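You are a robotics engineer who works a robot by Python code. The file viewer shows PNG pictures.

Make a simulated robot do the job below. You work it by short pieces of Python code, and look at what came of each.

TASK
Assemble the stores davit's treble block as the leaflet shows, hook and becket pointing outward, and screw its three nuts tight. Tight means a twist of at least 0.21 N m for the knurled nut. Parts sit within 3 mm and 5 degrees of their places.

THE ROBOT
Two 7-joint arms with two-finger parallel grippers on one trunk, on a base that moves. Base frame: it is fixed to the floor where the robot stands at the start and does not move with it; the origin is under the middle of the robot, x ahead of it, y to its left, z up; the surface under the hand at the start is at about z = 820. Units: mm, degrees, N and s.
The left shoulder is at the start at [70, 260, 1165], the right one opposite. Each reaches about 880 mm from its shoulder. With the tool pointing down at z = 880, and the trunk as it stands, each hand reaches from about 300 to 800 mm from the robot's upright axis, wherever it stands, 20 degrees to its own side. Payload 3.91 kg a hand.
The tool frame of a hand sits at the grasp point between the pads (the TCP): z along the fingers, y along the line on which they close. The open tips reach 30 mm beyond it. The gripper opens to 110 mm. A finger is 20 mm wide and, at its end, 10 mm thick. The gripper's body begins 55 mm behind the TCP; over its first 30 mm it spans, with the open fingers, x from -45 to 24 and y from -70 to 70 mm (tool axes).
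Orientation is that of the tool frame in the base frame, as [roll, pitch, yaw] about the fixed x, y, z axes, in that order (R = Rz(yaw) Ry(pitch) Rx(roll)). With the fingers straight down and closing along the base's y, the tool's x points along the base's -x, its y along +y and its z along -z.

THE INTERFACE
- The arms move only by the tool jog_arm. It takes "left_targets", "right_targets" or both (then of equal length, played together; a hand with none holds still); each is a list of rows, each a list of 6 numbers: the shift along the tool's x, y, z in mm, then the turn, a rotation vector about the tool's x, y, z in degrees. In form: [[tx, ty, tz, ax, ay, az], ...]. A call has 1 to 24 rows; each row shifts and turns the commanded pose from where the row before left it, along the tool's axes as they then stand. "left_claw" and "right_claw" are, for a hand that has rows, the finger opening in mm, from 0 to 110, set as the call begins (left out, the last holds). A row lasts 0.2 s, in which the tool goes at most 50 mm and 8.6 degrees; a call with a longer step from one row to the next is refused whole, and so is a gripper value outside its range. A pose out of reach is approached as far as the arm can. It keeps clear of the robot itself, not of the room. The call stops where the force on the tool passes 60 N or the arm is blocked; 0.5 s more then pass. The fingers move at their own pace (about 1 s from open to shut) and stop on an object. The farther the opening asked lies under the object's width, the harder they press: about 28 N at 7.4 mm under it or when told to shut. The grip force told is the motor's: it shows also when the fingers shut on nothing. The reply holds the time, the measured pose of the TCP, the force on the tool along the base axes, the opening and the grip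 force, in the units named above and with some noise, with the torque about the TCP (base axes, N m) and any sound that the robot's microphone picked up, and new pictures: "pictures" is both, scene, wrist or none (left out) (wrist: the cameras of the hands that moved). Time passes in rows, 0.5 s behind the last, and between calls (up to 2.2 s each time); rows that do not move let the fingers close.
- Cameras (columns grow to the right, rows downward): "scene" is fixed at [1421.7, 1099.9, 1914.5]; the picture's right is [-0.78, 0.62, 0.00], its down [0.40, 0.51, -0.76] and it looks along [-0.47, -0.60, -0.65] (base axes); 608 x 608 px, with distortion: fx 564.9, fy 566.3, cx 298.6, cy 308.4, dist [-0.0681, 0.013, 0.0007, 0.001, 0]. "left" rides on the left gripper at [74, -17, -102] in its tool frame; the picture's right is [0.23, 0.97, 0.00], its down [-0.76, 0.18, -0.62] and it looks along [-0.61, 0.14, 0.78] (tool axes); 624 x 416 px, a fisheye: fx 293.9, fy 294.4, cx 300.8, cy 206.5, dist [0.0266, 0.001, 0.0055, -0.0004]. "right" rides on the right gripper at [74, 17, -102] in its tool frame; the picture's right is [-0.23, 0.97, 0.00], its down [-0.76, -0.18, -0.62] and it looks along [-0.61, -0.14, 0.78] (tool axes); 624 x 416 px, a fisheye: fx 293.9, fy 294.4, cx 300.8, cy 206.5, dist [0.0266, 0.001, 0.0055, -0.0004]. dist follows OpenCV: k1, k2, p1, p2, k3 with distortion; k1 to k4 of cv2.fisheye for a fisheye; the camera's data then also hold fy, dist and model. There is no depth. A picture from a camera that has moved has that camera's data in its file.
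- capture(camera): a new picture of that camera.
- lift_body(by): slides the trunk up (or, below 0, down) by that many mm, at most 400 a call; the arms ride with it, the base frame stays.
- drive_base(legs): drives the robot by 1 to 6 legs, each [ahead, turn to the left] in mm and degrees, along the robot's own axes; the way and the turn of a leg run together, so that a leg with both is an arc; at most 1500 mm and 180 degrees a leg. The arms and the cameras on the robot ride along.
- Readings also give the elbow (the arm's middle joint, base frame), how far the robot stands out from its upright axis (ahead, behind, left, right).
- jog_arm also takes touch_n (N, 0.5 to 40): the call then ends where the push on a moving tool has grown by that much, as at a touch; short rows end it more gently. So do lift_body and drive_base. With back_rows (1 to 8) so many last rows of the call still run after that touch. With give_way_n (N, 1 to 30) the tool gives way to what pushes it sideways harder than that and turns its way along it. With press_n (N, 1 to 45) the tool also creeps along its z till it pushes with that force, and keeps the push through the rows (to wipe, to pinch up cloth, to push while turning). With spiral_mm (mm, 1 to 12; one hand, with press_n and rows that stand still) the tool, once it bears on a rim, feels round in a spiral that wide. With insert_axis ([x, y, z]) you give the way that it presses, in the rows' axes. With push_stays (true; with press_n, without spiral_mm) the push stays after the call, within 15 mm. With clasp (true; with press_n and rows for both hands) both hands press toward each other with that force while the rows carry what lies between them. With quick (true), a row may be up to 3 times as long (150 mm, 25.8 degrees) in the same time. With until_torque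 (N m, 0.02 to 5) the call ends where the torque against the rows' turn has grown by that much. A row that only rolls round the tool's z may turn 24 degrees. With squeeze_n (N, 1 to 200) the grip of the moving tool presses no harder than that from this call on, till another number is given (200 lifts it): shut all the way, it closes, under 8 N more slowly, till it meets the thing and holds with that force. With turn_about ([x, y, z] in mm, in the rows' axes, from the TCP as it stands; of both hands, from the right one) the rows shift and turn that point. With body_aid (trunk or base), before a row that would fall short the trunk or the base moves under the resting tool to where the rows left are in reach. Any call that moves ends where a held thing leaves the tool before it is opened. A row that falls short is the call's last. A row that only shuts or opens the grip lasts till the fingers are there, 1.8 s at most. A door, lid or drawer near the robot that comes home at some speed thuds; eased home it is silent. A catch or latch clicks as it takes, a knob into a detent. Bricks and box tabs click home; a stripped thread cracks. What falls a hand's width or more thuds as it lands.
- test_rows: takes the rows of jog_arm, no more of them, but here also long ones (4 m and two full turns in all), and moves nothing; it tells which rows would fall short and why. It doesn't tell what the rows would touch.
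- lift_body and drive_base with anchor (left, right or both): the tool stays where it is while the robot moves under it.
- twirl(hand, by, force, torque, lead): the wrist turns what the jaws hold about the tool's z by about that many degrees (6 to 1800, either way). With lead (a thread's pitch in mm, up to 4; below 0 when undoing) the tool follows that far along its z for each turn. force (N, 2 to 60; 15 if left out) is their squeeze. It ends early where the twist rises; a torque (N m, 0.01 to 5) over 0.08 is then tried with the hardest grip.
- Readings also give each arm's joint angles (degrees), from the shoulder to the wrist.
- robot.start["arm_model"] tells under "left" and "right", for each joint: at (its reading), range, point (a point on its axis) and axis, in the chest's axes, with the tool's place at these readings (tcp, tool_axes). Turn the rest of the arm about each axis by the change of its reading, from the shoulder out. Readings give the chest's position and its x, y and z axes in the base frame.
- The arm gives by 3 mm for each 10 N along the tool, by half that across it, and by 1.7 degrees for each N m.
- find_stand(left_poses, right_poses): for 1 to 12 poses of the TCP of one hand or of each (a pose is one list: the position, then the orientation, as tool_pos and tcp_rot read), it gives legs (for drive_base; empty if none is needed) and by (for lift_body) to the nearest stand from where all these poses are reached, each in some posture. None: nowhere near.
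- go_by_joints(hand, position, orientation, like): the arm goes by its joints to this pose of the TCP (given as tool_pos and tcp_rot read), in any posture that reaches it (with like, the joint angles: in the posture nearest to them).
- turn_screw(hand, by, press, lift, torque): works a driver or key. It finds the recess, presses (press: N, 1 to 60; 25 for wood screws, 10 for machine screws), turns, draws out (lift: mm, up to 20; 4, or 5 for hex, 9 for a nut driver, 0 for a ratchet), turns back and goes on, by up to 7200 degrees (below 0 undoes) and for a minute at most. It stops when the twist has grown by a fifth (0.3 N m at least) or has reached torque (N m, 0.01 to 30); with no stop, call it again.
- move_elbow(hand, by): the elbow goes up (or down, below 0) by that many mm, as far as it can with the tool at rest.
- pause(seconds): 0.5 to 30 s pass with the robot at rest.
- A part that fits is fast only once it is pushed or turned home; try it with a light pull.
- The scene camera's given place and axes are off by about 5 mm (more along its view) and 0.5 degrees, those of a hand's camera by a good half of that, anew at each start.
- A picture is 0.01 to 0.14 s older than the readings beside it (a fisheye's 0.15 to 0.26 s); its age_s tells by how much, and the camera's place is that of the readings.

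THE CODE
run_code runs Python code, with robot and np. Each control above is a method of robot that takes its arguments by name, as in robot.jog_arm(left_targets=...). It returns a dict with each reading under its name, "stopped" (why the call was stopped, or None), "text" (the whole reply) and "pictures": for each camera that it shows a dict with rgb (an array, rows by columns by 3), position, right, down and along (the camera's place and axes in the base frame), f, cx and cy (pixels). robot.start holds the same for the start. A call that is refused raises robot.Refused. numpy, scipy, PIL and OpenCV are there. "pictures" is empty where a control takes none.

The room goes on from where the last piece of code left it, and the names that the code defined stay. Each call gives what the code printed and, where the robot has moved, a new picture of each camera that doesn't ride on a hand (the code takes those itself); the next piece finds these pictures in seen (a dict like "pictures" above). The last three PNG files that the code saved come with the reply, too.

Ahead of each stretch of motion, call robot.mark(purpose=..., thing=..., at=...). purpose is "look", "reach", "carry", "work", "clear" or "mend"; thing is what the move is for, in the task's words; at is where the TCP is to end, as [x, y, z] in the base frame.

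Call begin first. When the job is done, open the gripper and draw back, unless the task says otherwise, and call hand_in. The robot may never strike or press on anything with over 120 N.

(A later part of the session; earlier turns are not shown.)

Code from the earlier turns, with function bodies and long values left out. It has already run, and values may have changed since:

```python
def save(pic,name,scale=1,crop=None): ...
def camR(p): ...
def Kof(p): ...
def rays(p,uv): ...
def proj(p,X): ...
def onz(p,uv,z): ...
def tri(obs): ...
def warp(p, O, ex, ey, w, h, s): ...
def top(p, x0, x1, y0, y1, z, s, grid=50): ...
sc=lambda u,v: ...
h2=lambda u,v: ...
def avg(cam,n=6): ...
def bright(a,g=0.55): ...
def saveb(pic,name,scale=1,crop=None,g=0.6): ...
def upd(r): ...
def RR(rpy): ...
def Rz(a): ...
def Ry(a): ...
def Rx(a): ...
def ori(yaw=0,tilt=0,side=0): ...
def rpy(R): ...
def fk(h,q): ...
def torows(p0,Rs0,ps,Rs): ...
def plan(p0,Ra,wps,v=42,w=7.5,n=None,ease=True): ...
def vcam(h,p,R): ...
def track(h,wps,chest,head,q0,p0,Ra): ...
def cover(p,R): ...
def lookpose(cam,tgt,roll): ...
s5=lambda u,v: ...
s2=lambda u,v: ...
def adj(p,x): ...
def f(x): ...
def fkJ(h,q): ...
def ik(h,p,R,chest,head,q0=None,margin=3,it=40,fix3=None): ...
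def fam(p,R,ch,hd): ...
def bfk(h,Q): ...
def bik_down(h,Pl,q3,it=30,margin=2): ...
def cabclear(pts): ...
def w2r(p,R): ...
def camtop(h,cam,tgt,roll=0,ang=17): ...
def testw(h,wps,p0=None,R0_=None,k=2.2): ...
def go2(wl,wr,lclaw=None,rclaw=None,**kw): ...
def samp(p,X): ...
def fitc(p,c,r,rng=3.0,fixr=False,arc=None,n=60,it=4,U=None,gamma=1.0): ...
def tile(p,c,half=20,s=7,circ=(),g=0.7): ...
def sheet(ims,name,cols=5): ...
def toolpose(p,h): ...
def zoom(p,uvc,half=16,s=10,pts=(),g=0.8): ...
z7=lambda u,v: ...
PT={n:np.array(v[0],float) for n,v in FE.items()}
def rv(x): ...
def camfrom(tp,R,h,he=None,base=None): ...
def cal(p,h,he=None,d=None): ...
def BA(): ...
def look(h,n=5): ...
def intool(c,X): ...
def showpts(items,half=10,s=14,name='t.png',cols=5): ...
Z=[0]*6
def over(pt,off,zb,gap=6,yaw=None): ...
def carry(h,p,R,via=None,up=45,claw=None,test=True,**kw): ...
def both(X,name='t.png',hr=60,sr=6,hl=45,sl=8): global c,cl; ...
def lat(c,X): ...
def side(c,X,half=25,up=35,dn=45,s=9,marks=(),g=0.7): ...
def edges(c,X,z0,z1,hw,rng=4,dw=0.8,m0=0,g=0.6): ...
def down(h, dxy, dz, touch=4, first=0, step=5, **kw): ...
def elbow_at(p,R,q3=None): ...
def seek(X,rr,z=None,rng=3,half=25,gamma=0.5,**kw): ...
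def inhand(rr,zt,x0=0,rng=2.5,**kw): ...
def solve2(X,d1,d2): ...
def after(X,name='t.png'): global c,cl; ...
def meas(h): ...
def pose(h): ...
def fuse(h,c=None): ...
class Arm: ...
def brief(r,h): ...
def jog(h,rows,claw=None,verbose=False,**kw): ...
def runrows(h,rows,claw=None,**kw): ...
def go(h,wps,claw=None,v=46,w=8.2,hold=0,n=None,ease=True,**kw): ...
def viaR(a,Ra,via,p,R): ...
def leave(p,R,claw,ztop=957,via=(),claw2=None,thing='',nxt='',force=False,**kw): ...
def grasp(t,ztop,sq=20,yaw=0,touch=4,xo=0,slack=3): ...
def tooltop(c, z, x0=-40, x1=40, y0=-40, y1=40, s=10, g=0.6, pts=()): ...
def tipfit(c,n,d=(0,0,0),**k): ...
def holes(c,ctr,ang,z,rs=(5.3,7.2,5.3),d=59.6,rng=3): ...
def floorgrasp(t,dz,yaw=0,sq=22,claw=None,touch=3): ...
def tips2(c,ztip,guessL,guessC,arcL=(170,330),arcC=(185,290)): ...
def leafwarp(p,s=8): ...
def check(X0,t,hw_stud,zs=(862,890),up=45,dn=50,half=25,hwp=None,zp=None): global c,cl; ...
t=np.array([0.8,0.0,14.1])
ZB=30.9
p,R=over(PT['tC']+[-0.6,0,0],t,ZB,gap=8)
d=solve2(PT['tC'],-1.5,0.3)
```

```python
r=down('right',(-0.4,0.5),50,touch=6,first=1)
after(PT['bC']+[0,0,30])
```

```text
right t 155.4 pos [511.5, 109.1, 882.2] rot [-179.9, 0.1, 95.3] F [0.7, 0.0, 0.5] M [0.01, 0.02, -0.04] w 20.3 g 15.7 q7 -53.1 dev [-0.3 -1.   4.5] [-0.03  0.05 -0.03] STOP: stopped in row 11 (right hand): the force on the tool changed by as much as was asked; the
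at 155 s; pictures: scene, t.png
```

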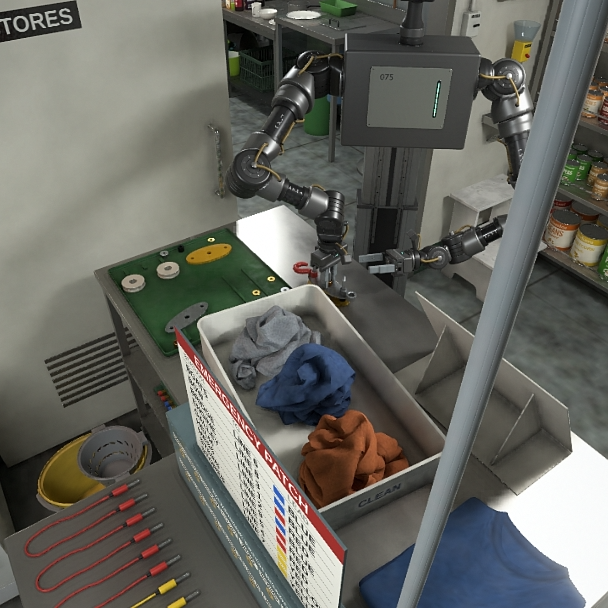

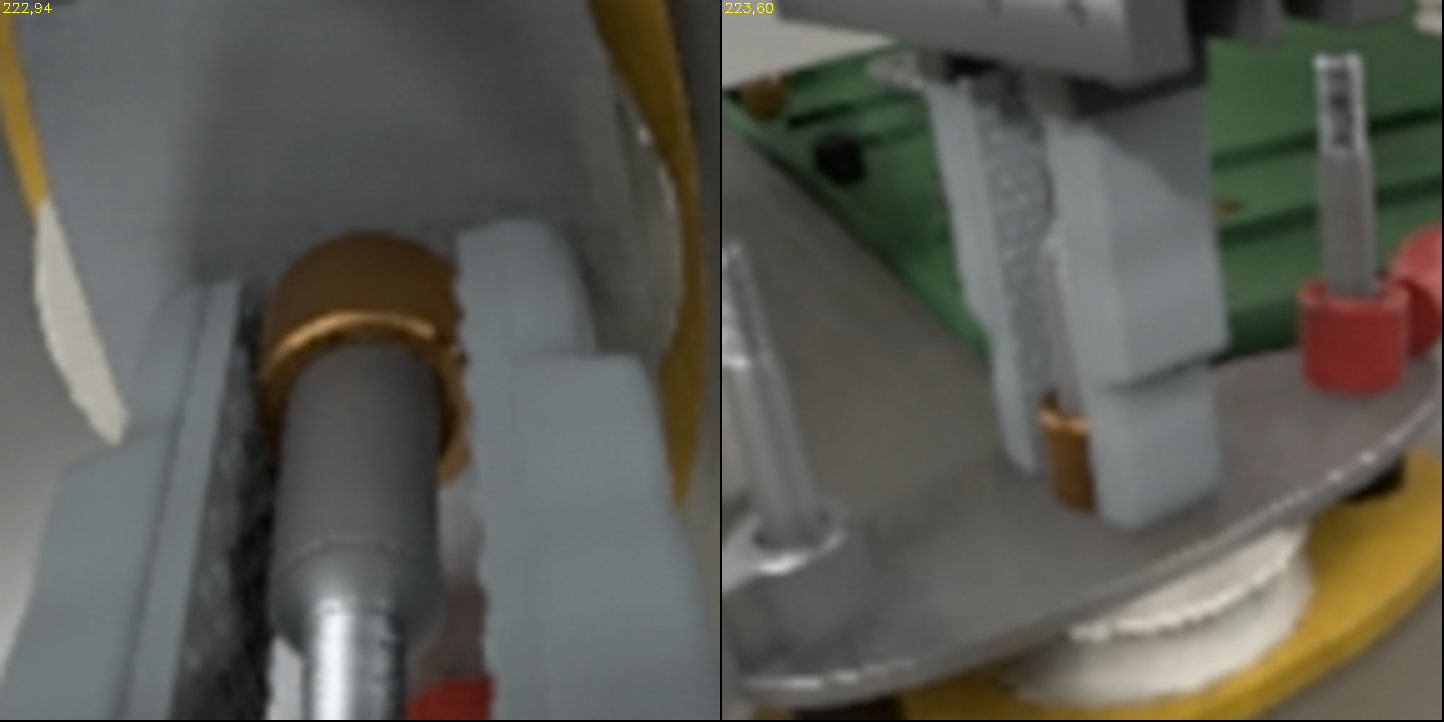

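```python
r=leave([843,-283.5,880],ori(-92),36,via=[[590,20,957],[790,-230,922]],claw2=84,thing='bush on the middle stud',nxt='second sheave')
if r:
    c=look('right'); cl=look('left'); print(c['tp'])
    cc,r_=seek([843.3,-283.5,840.3],11.4); cc,r2=seek(cc,34.9,gamma=1)
    sheet([tooltop(c,840.3,-60,60,-65,65,5),zoom(cl,proj(cl,PT['bC']+[0,-10,30])[0],125,3)],'t0.png')
    if abs(r2-35)<1 and np.linalg.norm(intool(c,cc)[:2])<6:
        r=grasp(intool(c,cc),14.8,sq=20)
        if r:
            c=look('right'); zt=(c['tp'][2]+meas('right')[0][2]+pose('right')[0][2])/3-840.3
            cc,r_,t=inhand(35,zt); im0=tile(c,cc,45,6,[(cc,r_)],0.8); sheet([im0],'t.png')
```

```text
every row is in reach (array([  60.,   81., -117.,   73.,  -33.,    9., -132.]), np.float64(0.0), array([ 700., -324., 1333.]), 193)
right t 160.2 pos [844.1, -284.4, 878.8] rot [-179.9, 0.1, 88.3] F [-0.8, -0.7, 0.6] M [-0.04, -0.02, 0.0] w 84.5 g 0.1 q7 -130.7 dev [ 0.5 -0.9 -1.3] [-0.03  0.14  0.22] STOP: None
elbow [704.4, -320.6, 1332.1] chest [145.2, -0.3, 1387.2]
[ 843.   -284.33  878.51]
found [ 841.93 -284.31  840.3 ] r 11.16 e 0.1 tool [-0.04 -0.95 38.21]
found [ 841.89 -284.52  840.3 ] r 34.78 e 0.11 tool [-0.25 -0.98 38.21]
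right t 161.6 pos [843.1, -283.6, 856.0] rot [-179.8, 0.2, 88.3] F [0.3, -0.3, 0.1] M [-0.02, 0.01, -0.02] w 84.5 g 0.1 q7 -128.6 dev [ 0.4  0.4 -1. ] [-0.16  0.11  0.2 ] STOP: None
right t 163.1 pos [842.3, -283.6, 854.6] rot [-179.8, 0.2, 88.3] F [-0.2, 0.4, 0.7] M [0.01, -0.04, 0.02] w 68.5 g 16.4 q7 -128.5 dev [-0.2  0.2 -0.6] [-0.13  0.19  0.17] STOP: None
in hand [-1.38 -0.09 14.95] r 34.95 e 0.13
at 163 s; pictures: scene, t0.png, t.png
```

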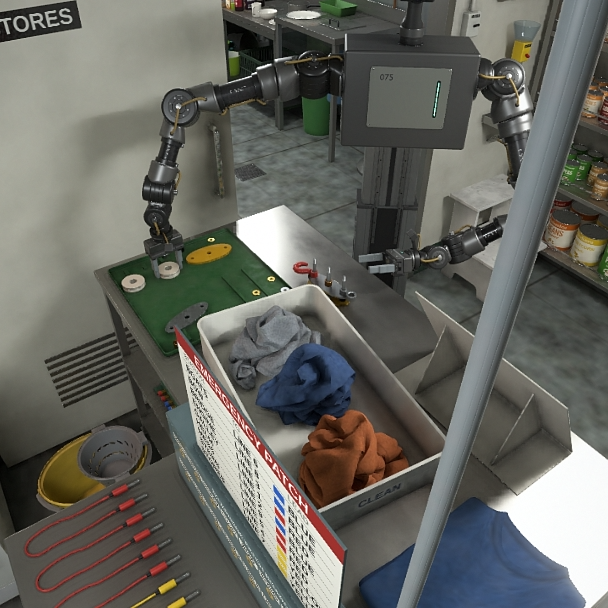

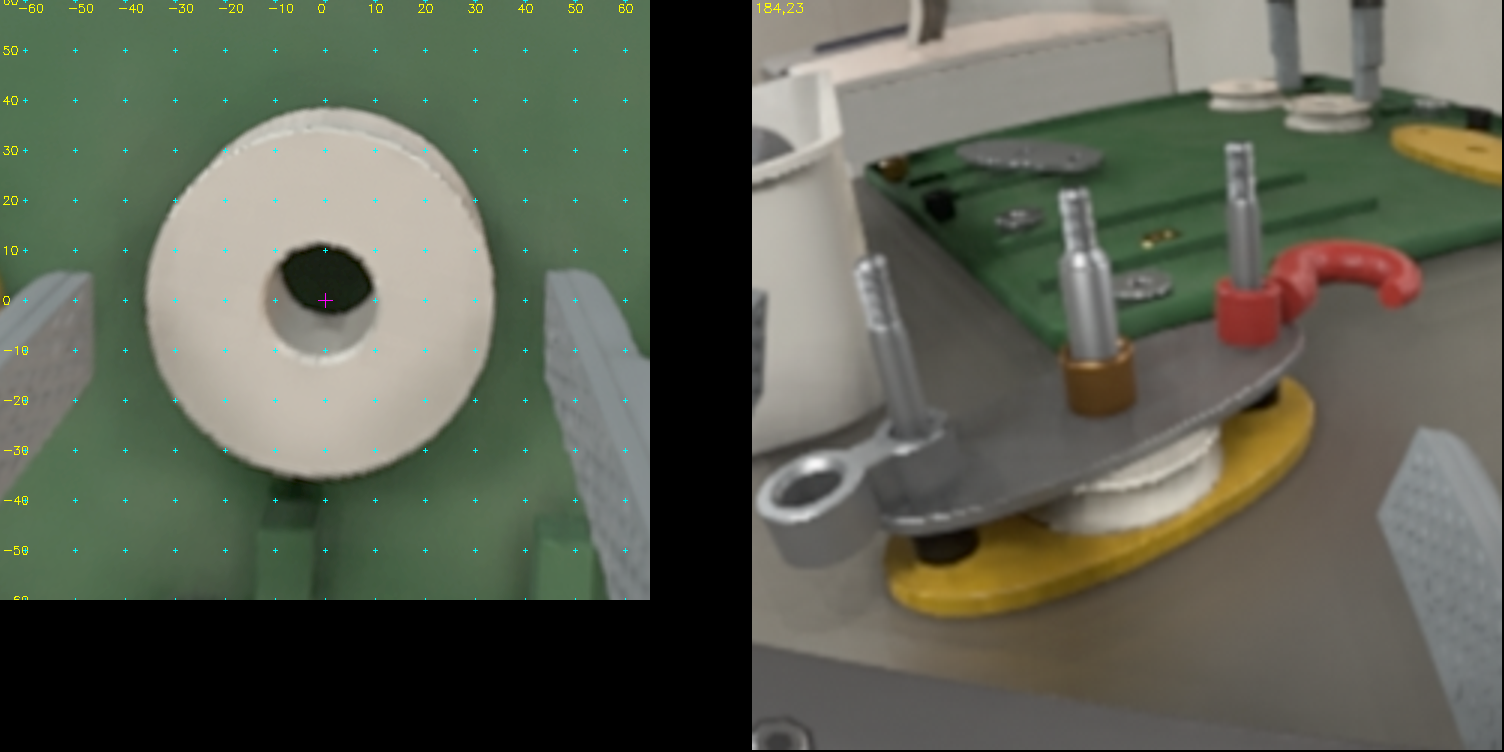

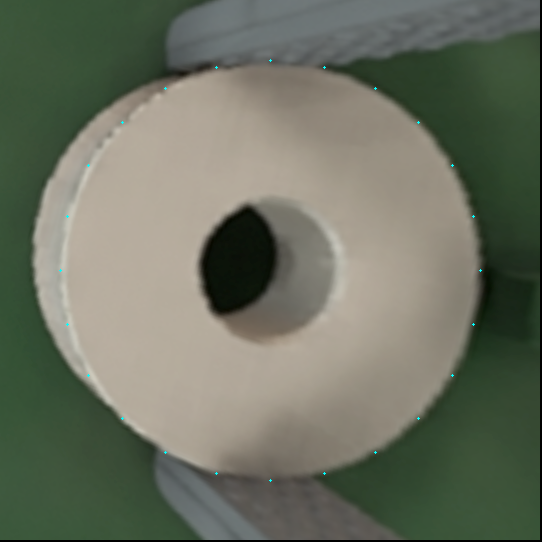

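```python
ZB=31.1; p,R=over(PT['tC']+[-0.4,0,0],t,ZB,gap=8)
robot.mark(purpose='carry',thing='sheave onto the middle stud',at=[512,111,883])
r=carry('right',p,R,via=[[780,-220,935],[585,20,958]],up=28); print(p)
def sheavecheck(t):
    global c,cl
    c=look('right'); cl=look('left'); X0=PT['tC']
    cc,r_,t2=inhand(35,t[2],t[0]); aL=tipfit(c,'tL',(-1,0,0)); ctr=aL+(PT['tC']-PT['tL']); print('stud-sheave (right cam)',(ctr-cc)[:2])
    ml=[edges(cl,X0,880,893,7),edges(cl,X0,904,909,4.1),edges(cl,X0,939,941.5,35.5,dw=1)]; print(ml)
    sheet([tile(c,PT['tL'],15,12,[(aL,3.6)]),side(cl,X0,45,up=40,dn=45,marks=ml)],'t.png'); return (ctr-cc)[:2]
d=sheavecheck(t)
```

```text
right t 166.6 pos [513.2, 109.2, 956.0] rot [-179.9, 0.1, 95.1] F [-0.9, -0.1, -0.5] M [0.01, 0.02, 0.02] w 68.5 g 16.9 q7 -38.6 dev [ 0.6 -1.   1.2] [-0.01  0.08 -0.2 ] STOP: None
elbow [721.5, 29.7, 1298.5] chest [146.8, -1.4, 1387.4]
[512.15 111.   954.83]
in hand [-1.23 -0.17 14.95] r 34.77 e 0.14
stud-sheave (right cam) [1.54 2.21]
[(np.float64(1.45), np.float64(7.0), 880, 893), (np.float64(1.65), np.float64(4.25), 904, 909), (np.float64(2.45), np.float64(35.3), 939, 941.5)]
at 167 s; pictures: scene, t.png
```

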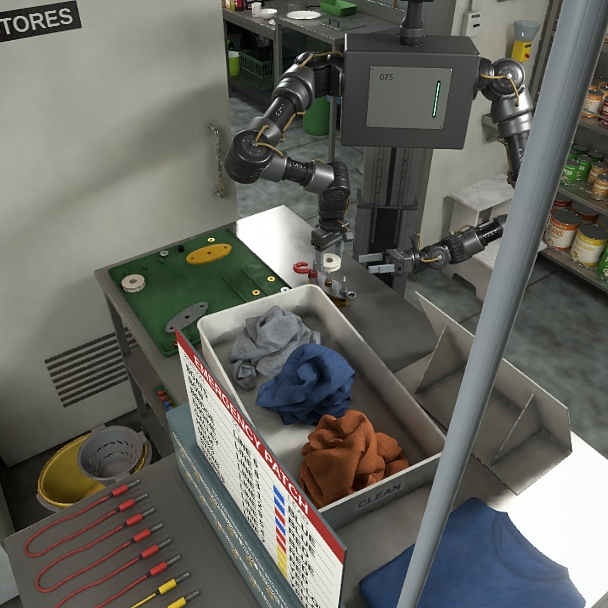

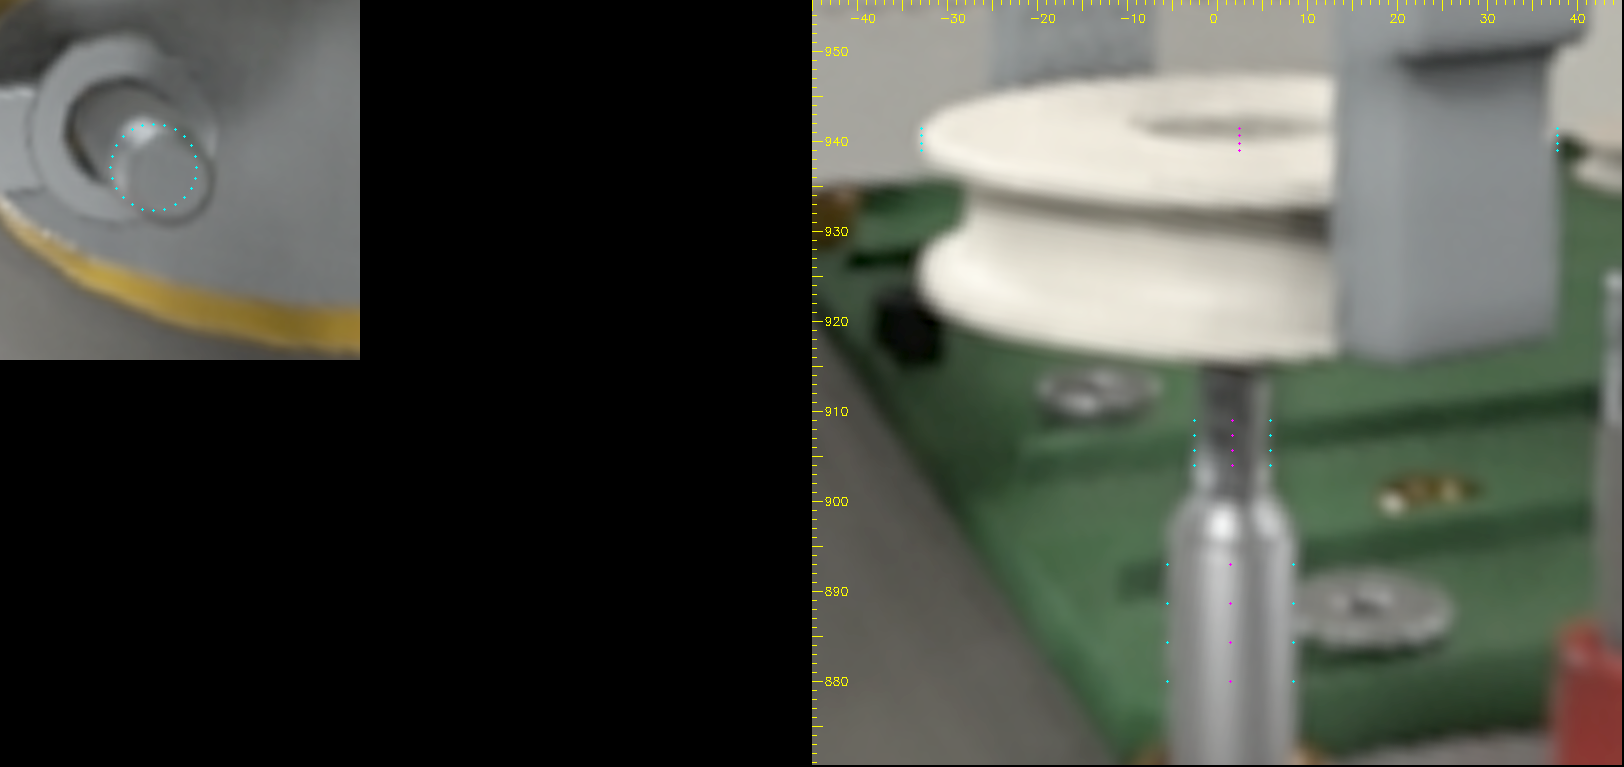

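```python
r=down('right',(0.5,1.4),76,touch=5,first=3)
after(PT['bC']+[0,0,30])
```

```text
right t 169.9 pos [513.5, 113.0, 899.7] rot [-179.9, 0.0, 95.1] F [0.6, -0.1, -0.8] M [-0.04, 0.0, -0.02] w 68.5 g 16.4 q7 -49.7 dev [ 0.9  0.9 20.3] [-0.01  0.05 -0.19] STOP: stopped in row 14 (right hand): the force on the tool changed by as much as was asked; the
at 170 s; pictures: scene, t.png
```

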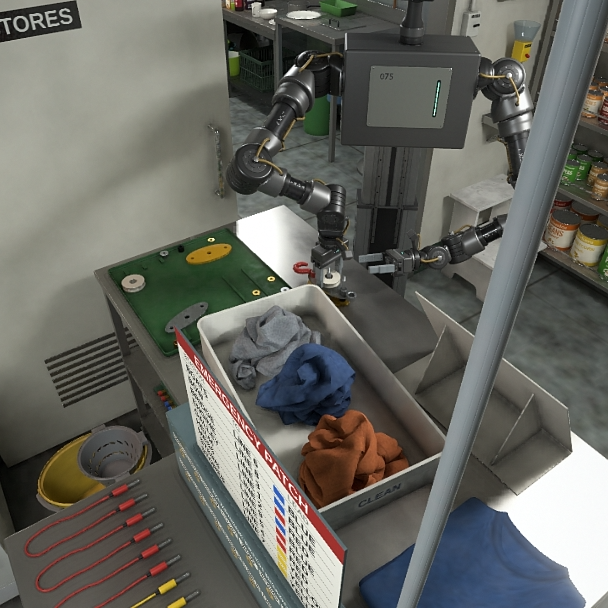

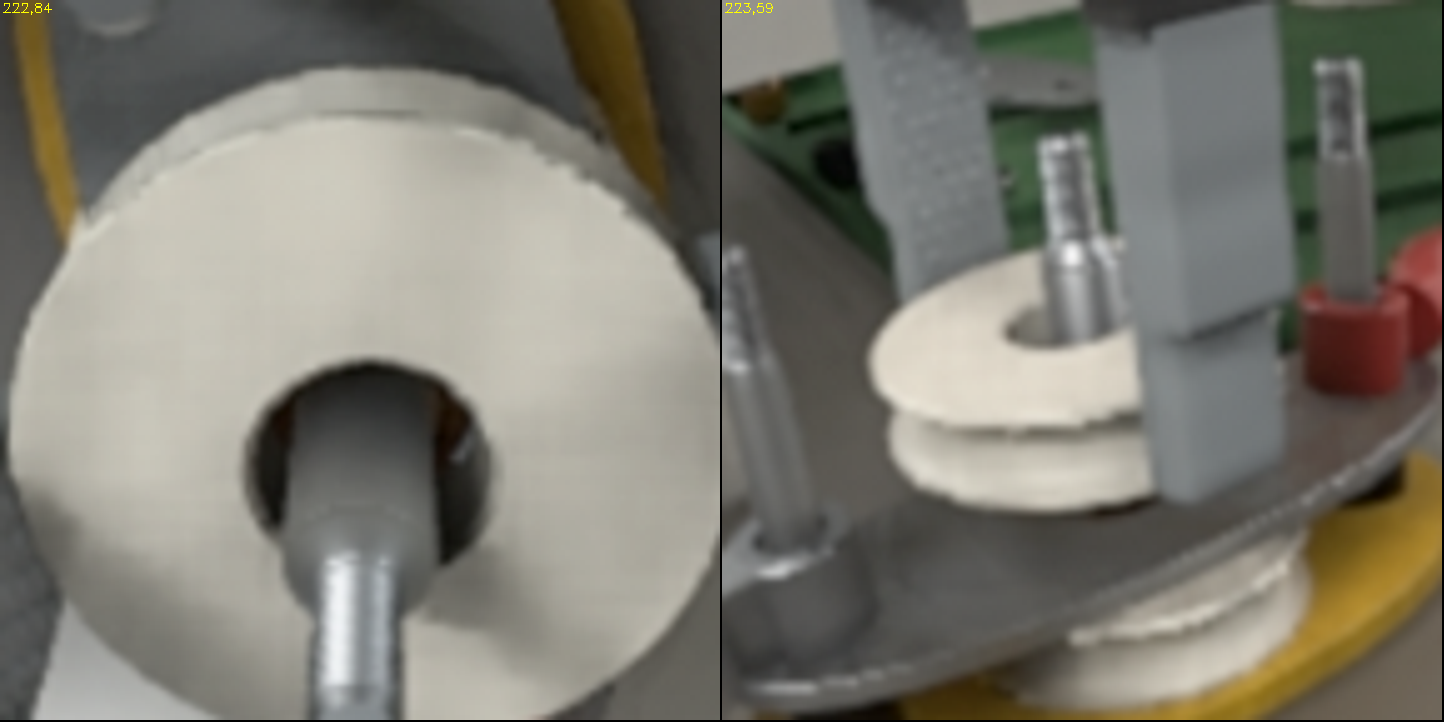

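```python
X0=PT['tC']; cc,r_,t2=inhand(35,t[2],t[0]); print(t,cc)
mr=[edges(c,X0,886,893,6.9),edges(c,X0,903,912,4.1)]; ml=[edges(cl,X0,904,913,4.1),edges(cl,X0,884,886.5,35.5,dw=1)]
print(mr,(cc-X0)@lat(c,X0)[0],ml)
sheet([side(c,X0,25,up=10,dn=55,marks=mr),side(cl,X0,45,up=10,dn=55,marks=ml)],'t.png')
```

```text
in hand [-1.42  0.08 14.95] r 35.27 e 0.36
[-1.38 -0.09 14.95] [514.28 111.37 884.57]
[(np.float64(-0.1), np.float64(7.2), 886, 893), (np.float64(-0.65), np.float64(3.35), 903, 912)] -1.3614043974745058 [(np.float64(1.4), np.float64(4.35), 904, 913), (np.float64(0.55), np.float64(36.5), 884, 886.5)]
at 170 s; pictures: t.png
```

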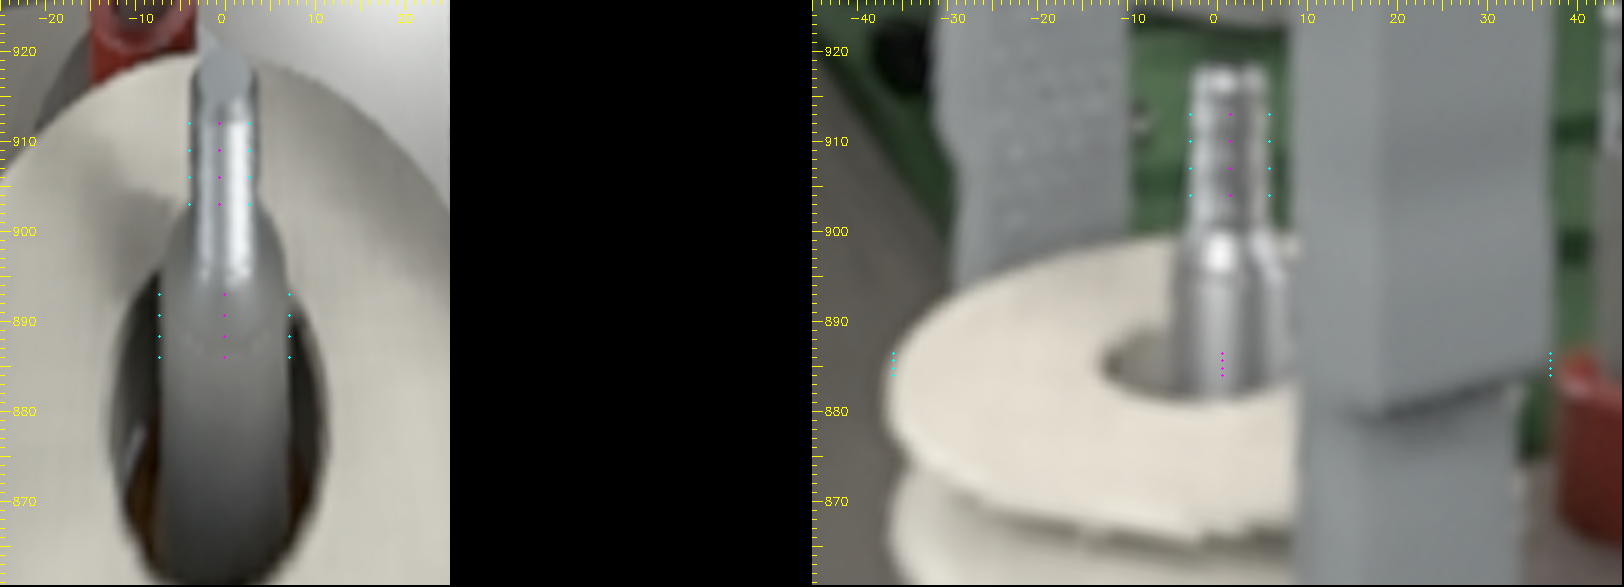

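```python
d=solve2(X0,1.0,2.3); print(d)
r=down('right',d,20,touch=5,first=-0.3,step=4)
after(PT['bC']+[0,0,30])
```

```text
[-1.35 -1.9 ]
right t 171.6 pos [512.7, 111.5, 882.8] rot [-179.9, -0.3, 95.2] F [-1.1, 0.8, 2.7] M [0.15, 0.03, -0.01] w 68.5 g 16.9 q7 -53.1 dev [-0.  -0.1  3.3] [ 0.25  0.08 -0.06] STOP: None
at 172 s; pictures: scene, t.png
```

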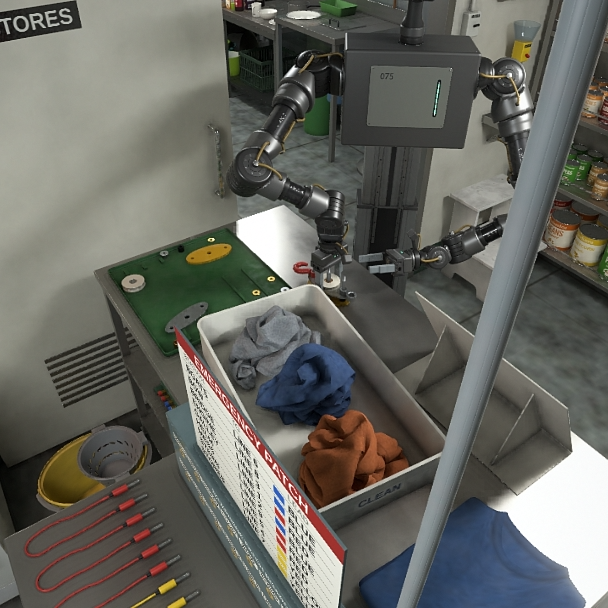

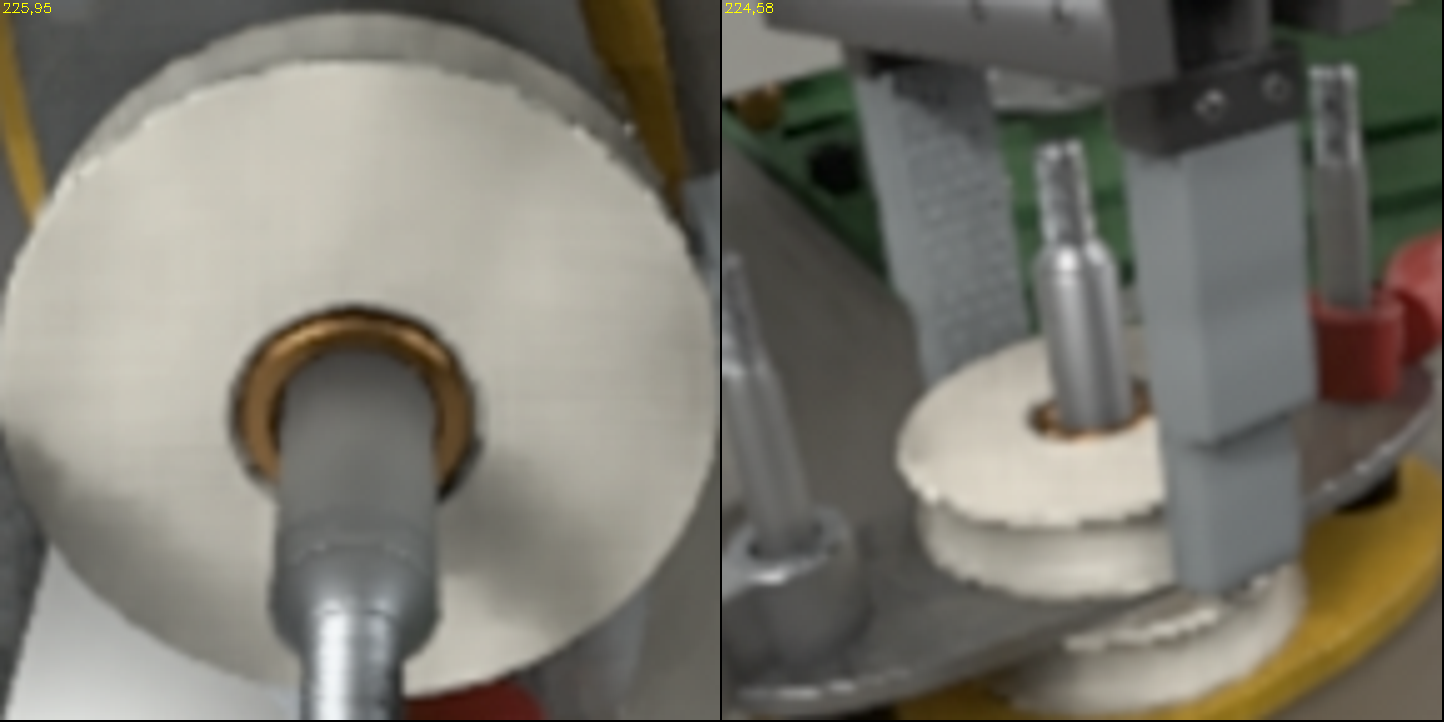

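```python
r=leave([911,-47.5,884],ori(-167.8),84,via=[[595,25,957],[860,-40,925]],claw2=74,thing='sheave on the bush',nxt='second partition plate')
if r:
    c=look('right'); cl=look('left'); print(c['tp'])
    H=holes(c,(911.7,-47.2),12.2,836.5); print('span',np.linalg.norm(H[0][0]-H[2][0]))
    sheet([tooltop(c,836.5,-90,100,-55,55,5,pts=[intool(c,a) for a,_ in H]),zoom(cl,proj(cl,PT['bC']+[0,-10,30])[0],125,3)],'t.png')
```

```text
every row is in reach (array([  72.,   53., -119.,   56.,  -47.,   13.,  -44.]), np.float64(0.0), array([ 752., -148., 1298.]), 374)
right t 176.3 pos [908.9, -46.7, 882.6] rot [-180.0, -0.2, 12.3] F [0.2, -0.1, -0.5] M [0.0, 0.0, 0.01] w 73.8 g 0.1 q7 -47.1 dev [-1.9  1.9 -0.6] [ 0.   -0.17 -0.04] STOP: None
elbow [748.1, -150.9, 1290.7] chest [145.5, -1.0, 1392.9]
[909.34 -44.55 884.11]
-1 [852.28 -60.75 836.5 ] 5.3 0.12 tool [-59.29   3.91  47.47]
0 [910.64 -47.11 836.5 ] 7.32 0.12 tool [ 0.63  2.72 47.61]
1 [969.3  -33.58 836.5 ] 5.35 0.08 tool [60.82  1.7  47.75]
span 120.1286664958943
at 176 s; pictures: scene, t.png
```

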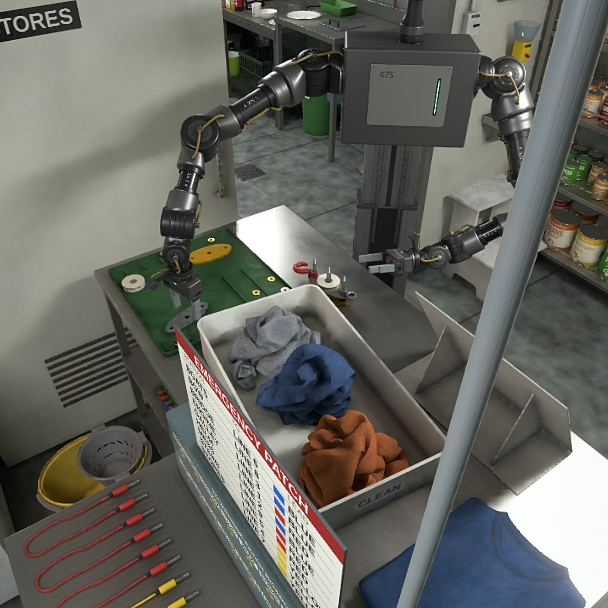

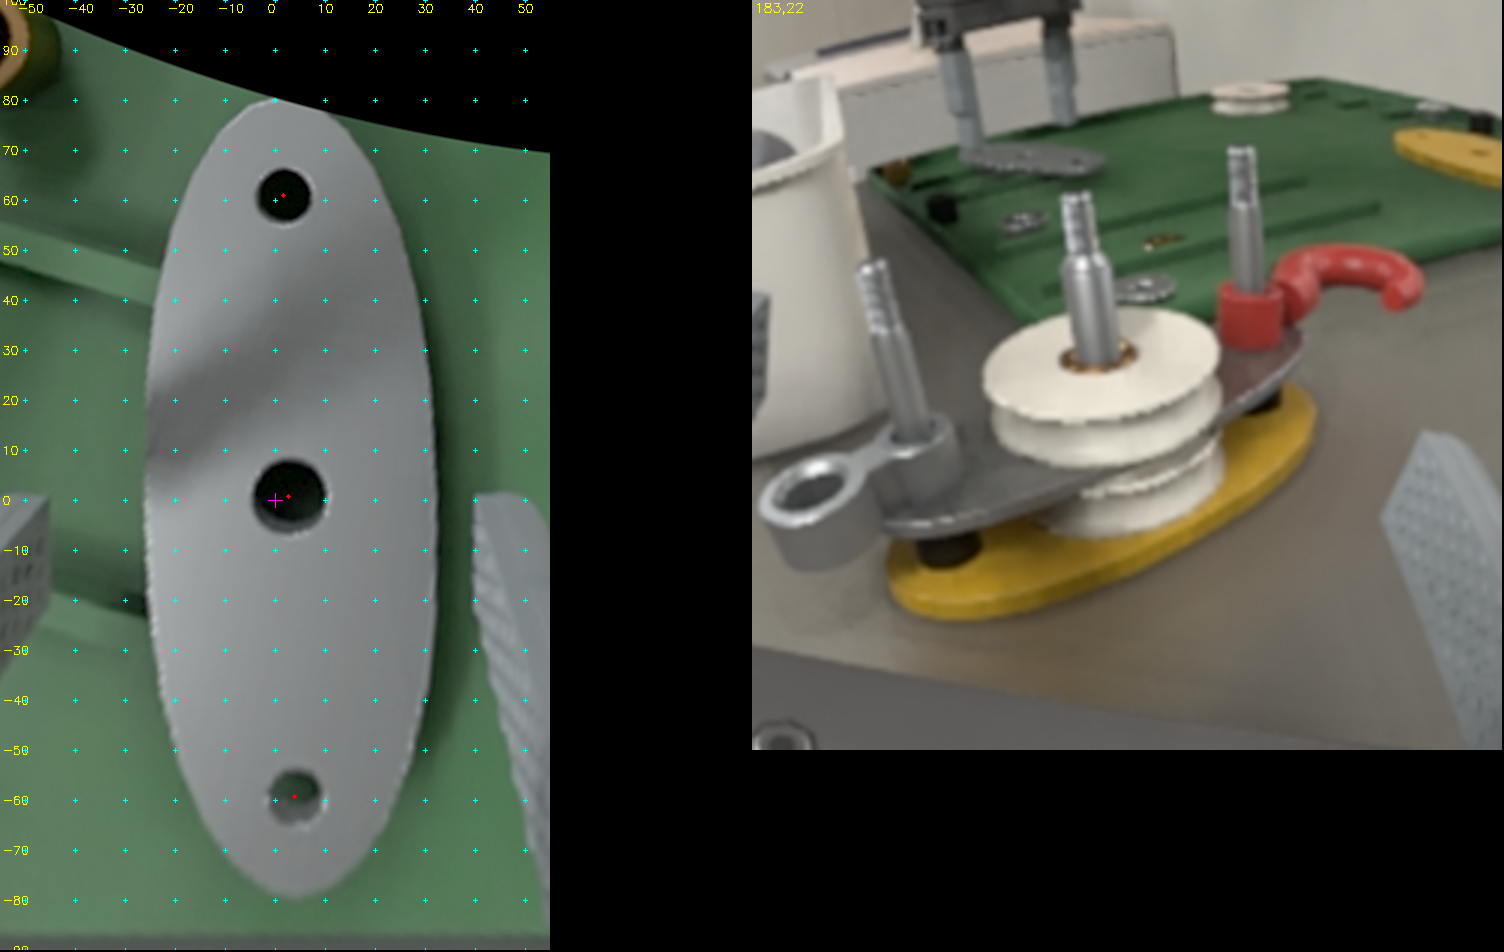

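```python
r=jog('right',[[-0.6,2.9,7,0,0,-1.05],[0,0,7],[0,0,5],[0,0,3]],claw=68,touch_n=4)
if not r['stopped']:
    r=jog('right',[Z],claw=0,squeeze_n=24)
    c=look('right'); H=holes(c,c['tp'][:2],13.2,c['tp'][2]-25); im0=tooltop(c,c['tp'][2]-25,-70,85,-45,45,5)
    sheet([im0],'t.png')
```

```text
right t 177.6 pos [910.5, -49.4, 860.7] rot [-180.0, -0.1, 13.2] F [-1.4, 0.4, 0.1] M [-0.04, -0.03, 0.01] w 68.1 g 0.0 q7 -48.9 dev [ 0.6  0.6 -1.6] [ 0.01 -0.04 -0.11] STOP: None
right t 178.3 pos [910.1, -49.3, 862.3] rot [-179.9, -0.1, 13.2] F [-0.2, 0.8, 0.5] M [-0.04, -0.04, 0.03] w 57.3 g 22.8 q7 -49.0 dev [-0.4  0.4  0.8] [ 0.1  -0.02 -0.09] STOP: None
-1 [854.96 -61.51 836.54] 5.26 0.11 tool [-56.55  -0.05  24.94]
0 [912.29 -48.13 836.54] 7.41 0.06 tool [ 2.31 -0.12 25.  ]
1 [970.26 -34.72 836.54] 5.46 0.07 tool [61.81 -0.07 25.07]
at 178 s; pictures: scene, t.png
```

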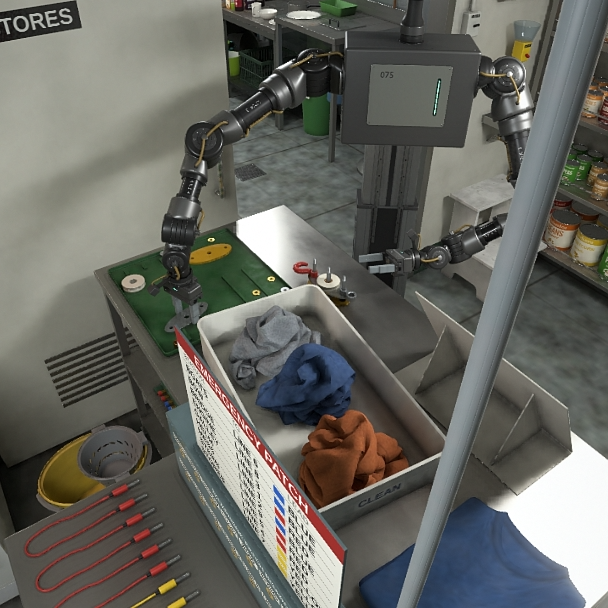

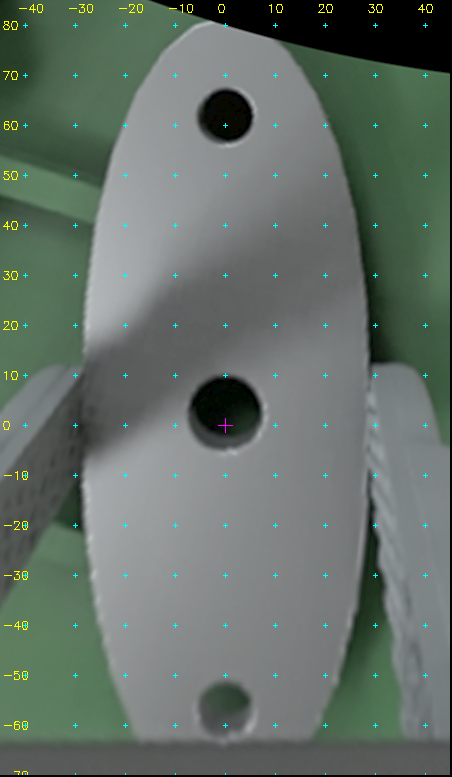

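```python
TPL=np.array([2.0,-0.1,25.5])
robot.mark(purpose='carry',thing='partition plate onto the studs',at=[512,108,898])
p,R=over(PT['tC']+[-0.2,0,0],TPL,30,gap=7)
p0,Ra=pose('right')
wps=[(p0+[0,0,8],Ra)]+viaR(p0+[0,0,35],Ra,[p0+[0,0,35.01],[820,-45,935],[600,15,958]],p,R)
print(testw('right',wps)); r=go('right',wps,hold=1); print(p)
def platecheck(TPL,rs=(5.3,7.3,5.5)):
    global c,cl
    c=look('right'); cl=look('left'); zt_=c['tp'][2]-TPL[2]
    H=holes(c,(c['tp']+c['R']@TPL)[:2],95.3,zt_,rs=rs,rng=2)
    sheet([tooltop(c,zt_,-25,80,-25,25,9),zoom(cl,proj(cl,PT['tC'])[0]+[0,20],93,5)],'t.png'); return H
H=platecheck(TPL)
```

```text
every row is in reach
right t 181.7 pos [509.7, 102.8, 953.3] rot [-179.7, 0.1, 95.6] F [-0.2, 0.6, -2.3] M [0.0, 0.02, 0.02] w 57.3 g 22.2 q7 -38.9 dev [-2.6 -4.   0.3] [-0.06  0.28  0.19] STOP: None
[512.68 107.63 952.73]
-1 [515.51  47.26 927.35] 5.48 0.16 tool [-57.41  -0.21  25.48]
0 [510.29 106.92 927.35] 7.67 0.19 tool [ 2.48  0.19 25.5 ]
1 [504.49 165.88 927.35] 5.61 0.08 tool [61.73 -0.05 25.53]
at 182 s; pictures: scene, t.png
```

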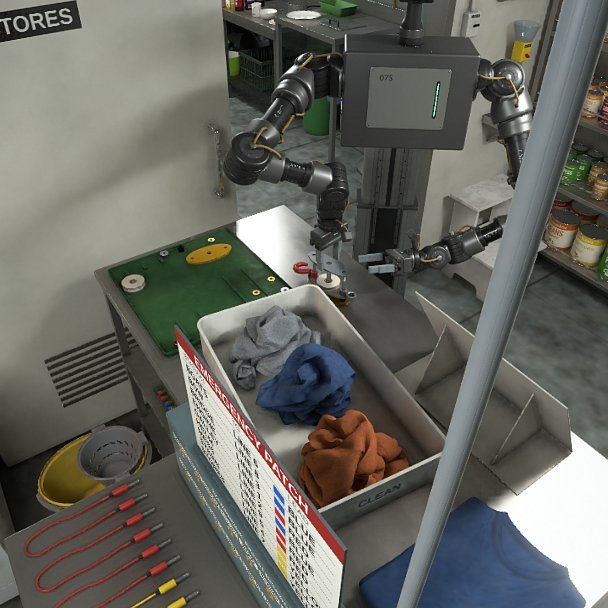

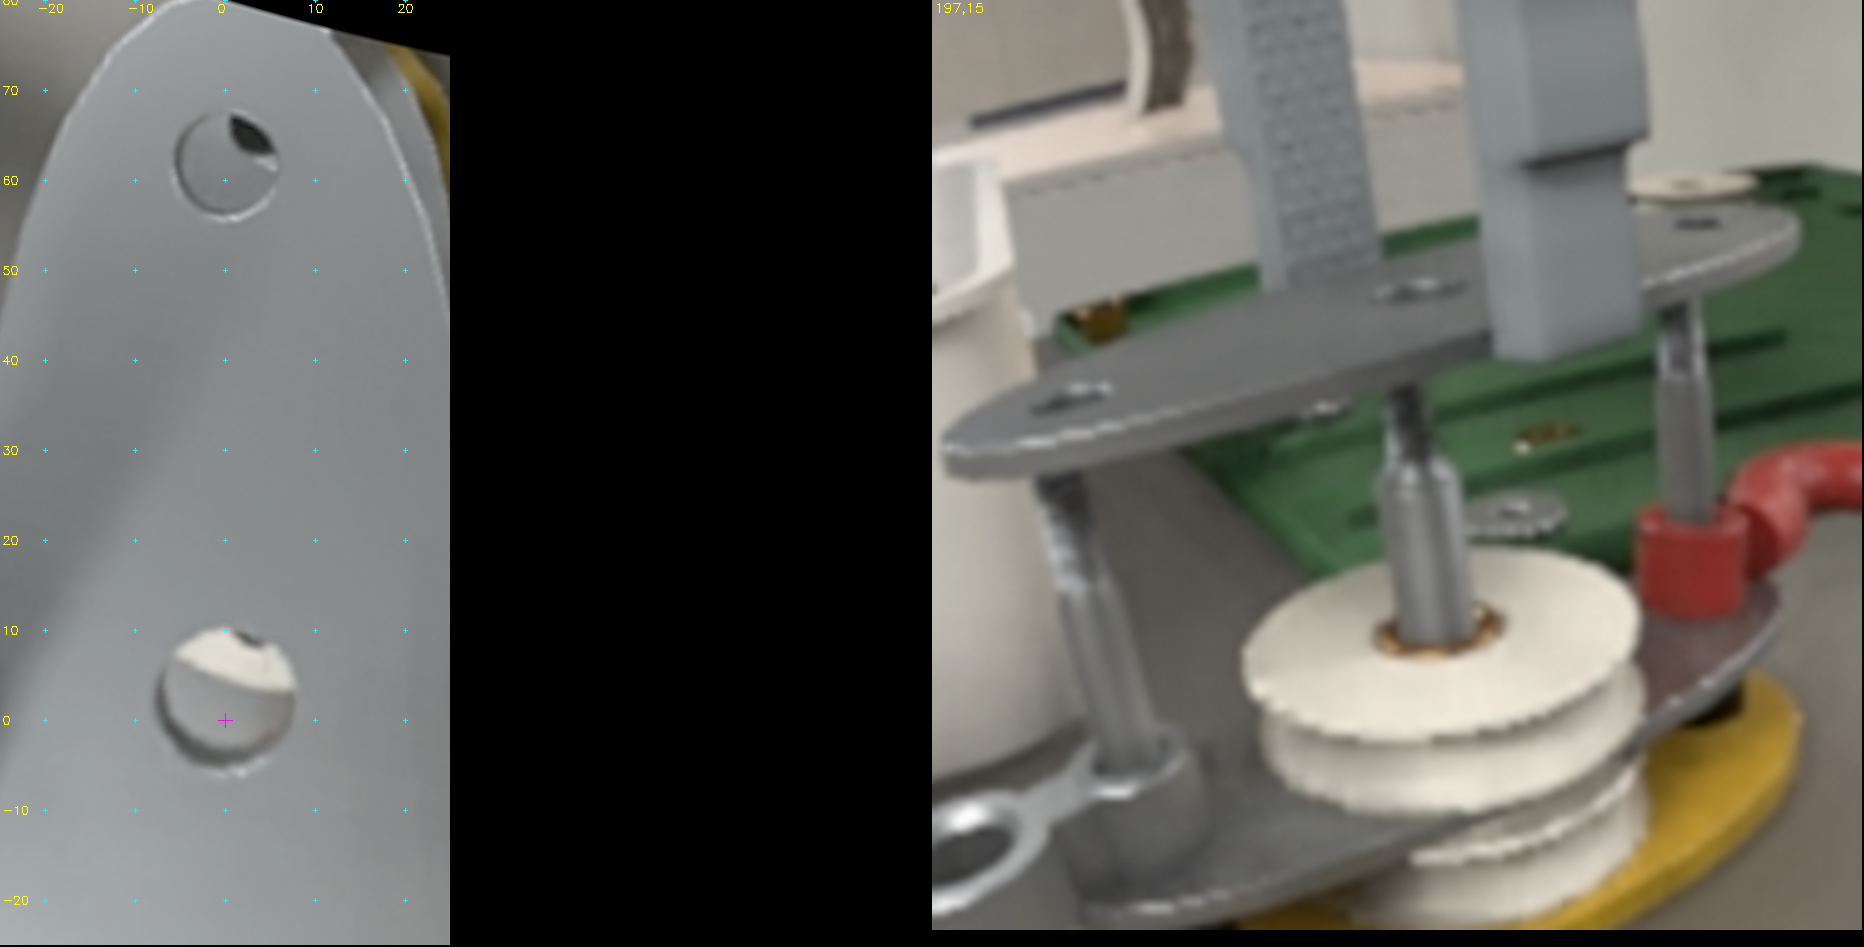

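```python
r=jog('right',[[3.8,2.8,1.5],[0,0,2],Z])
H=platecheck(TPL)
a=tips2(c,c['tp'][2]-(np.mean([c['tp'][2],meas('right')[0][2]])-915.7),(61.7,0),(2,0),arcC=(150,300))
```

```text
right t 182.3 pos [514.1, 109.2, 950.1] rot [-179.7, 0.2, 95.6] F [-0.7, 0.1, -3.3] M [-0.01, 0.03, 0.01] w 57.3 g 21.6 q7 -40.7 dev [ 0.3 -0.6  0.8] [-0.11  0.22  0.18] STOP: None
-1 [519.74  52.7  924.68] 5.54 0.1 tool [-57.3   -0.31  25.5 ]
0 [514.32 112.07 924.68] 7.39 0.26 tool [ 2.32 -0.07 25.5 ]
1 [507.73 171.59 924.68] 4.84 0.34 tool [62.19 -0.98 25.5 ]
tip [507.52 169.82 915.74] [60.46 -1.33 34.45] 0.05
tip [512.86 110.74 915.74] [ 1.14 -1.61 34.45] 0.06
at 182 s; pictures: scene, t.png
```

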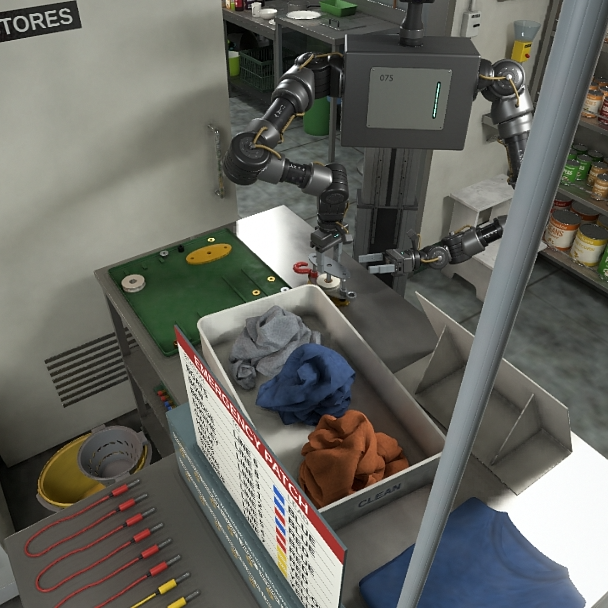

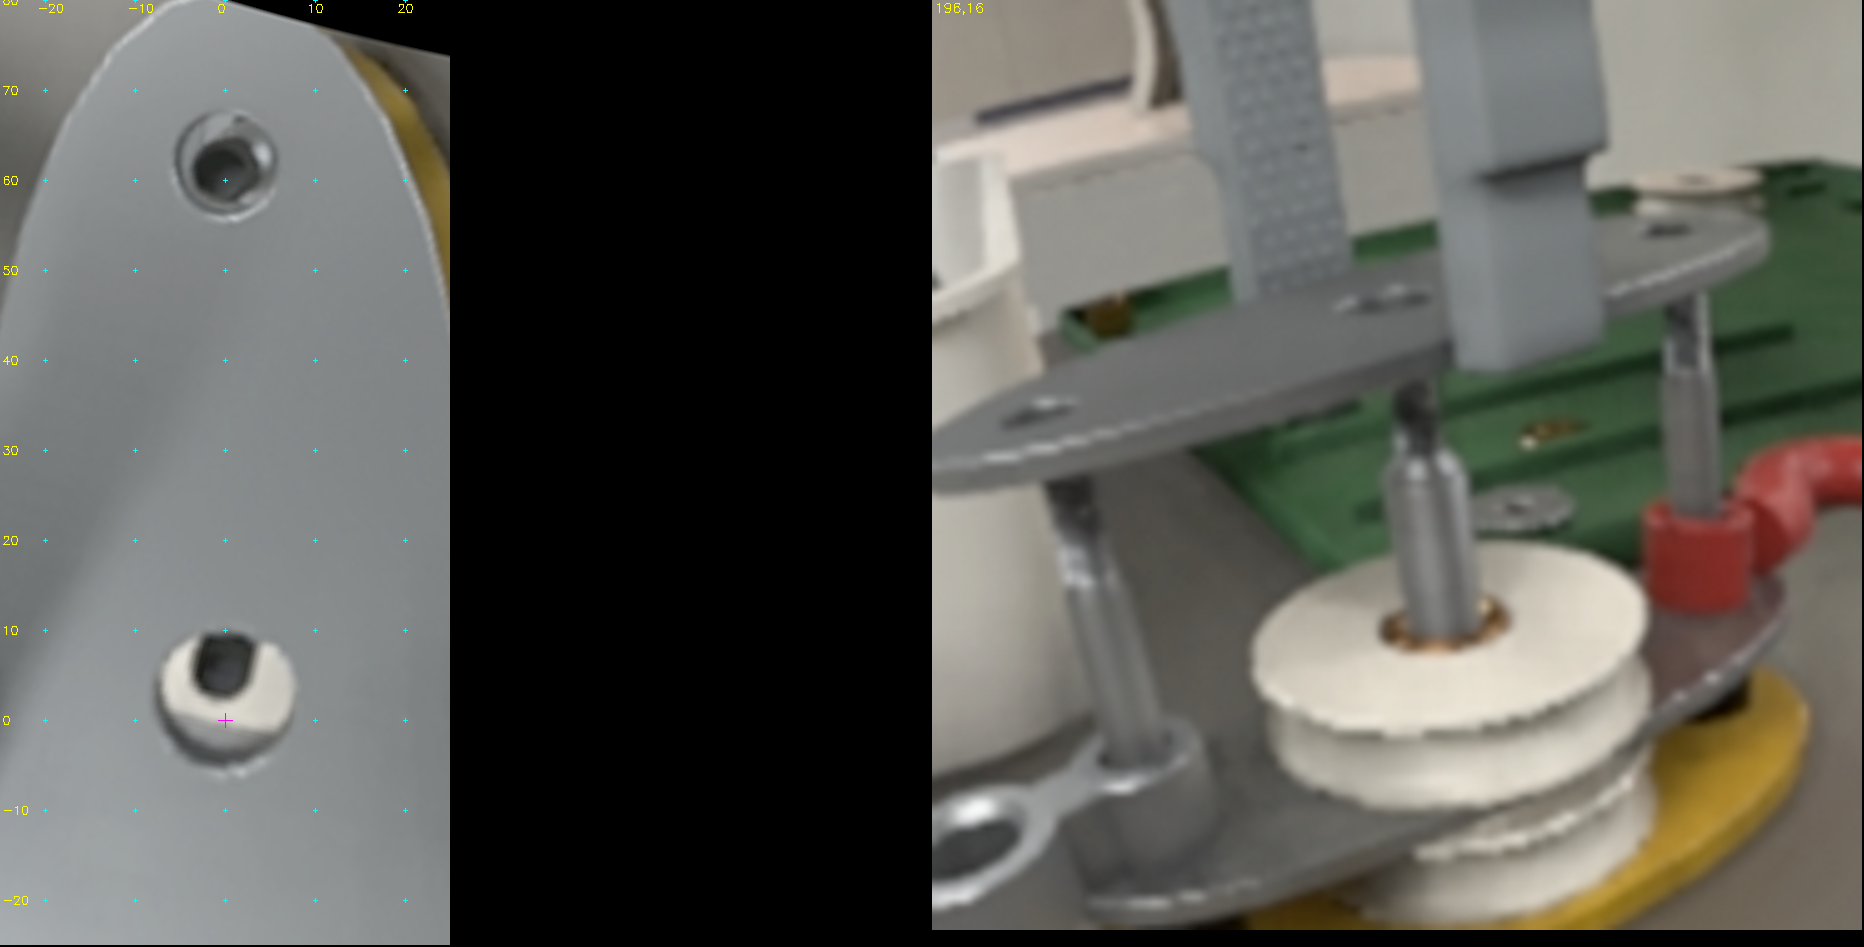

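```python
w_=c['R']@np.array([-1.0,-1.3,0])
r=down('right',w_[:2],55,touch=5,first=1)
after(PT['bC']+[0,0,45])
```

```text
right t 185.5 pos [513.2, 109.1, 899.4] rot [-179.9, 0.4, 95.6] F [-0.7, -1.0, -1.3] M [-0.11, 0.01, -0.02] w 57.3 g 21.8 q7 -48.9 dev [0.4 0.3 5.5] [-0.36 -0.1   0.08] STOP: stopped in row 12 (right hand): the force on the tool changed by as much as was asked; the
at 186 s; pictures: scene, t.png
```

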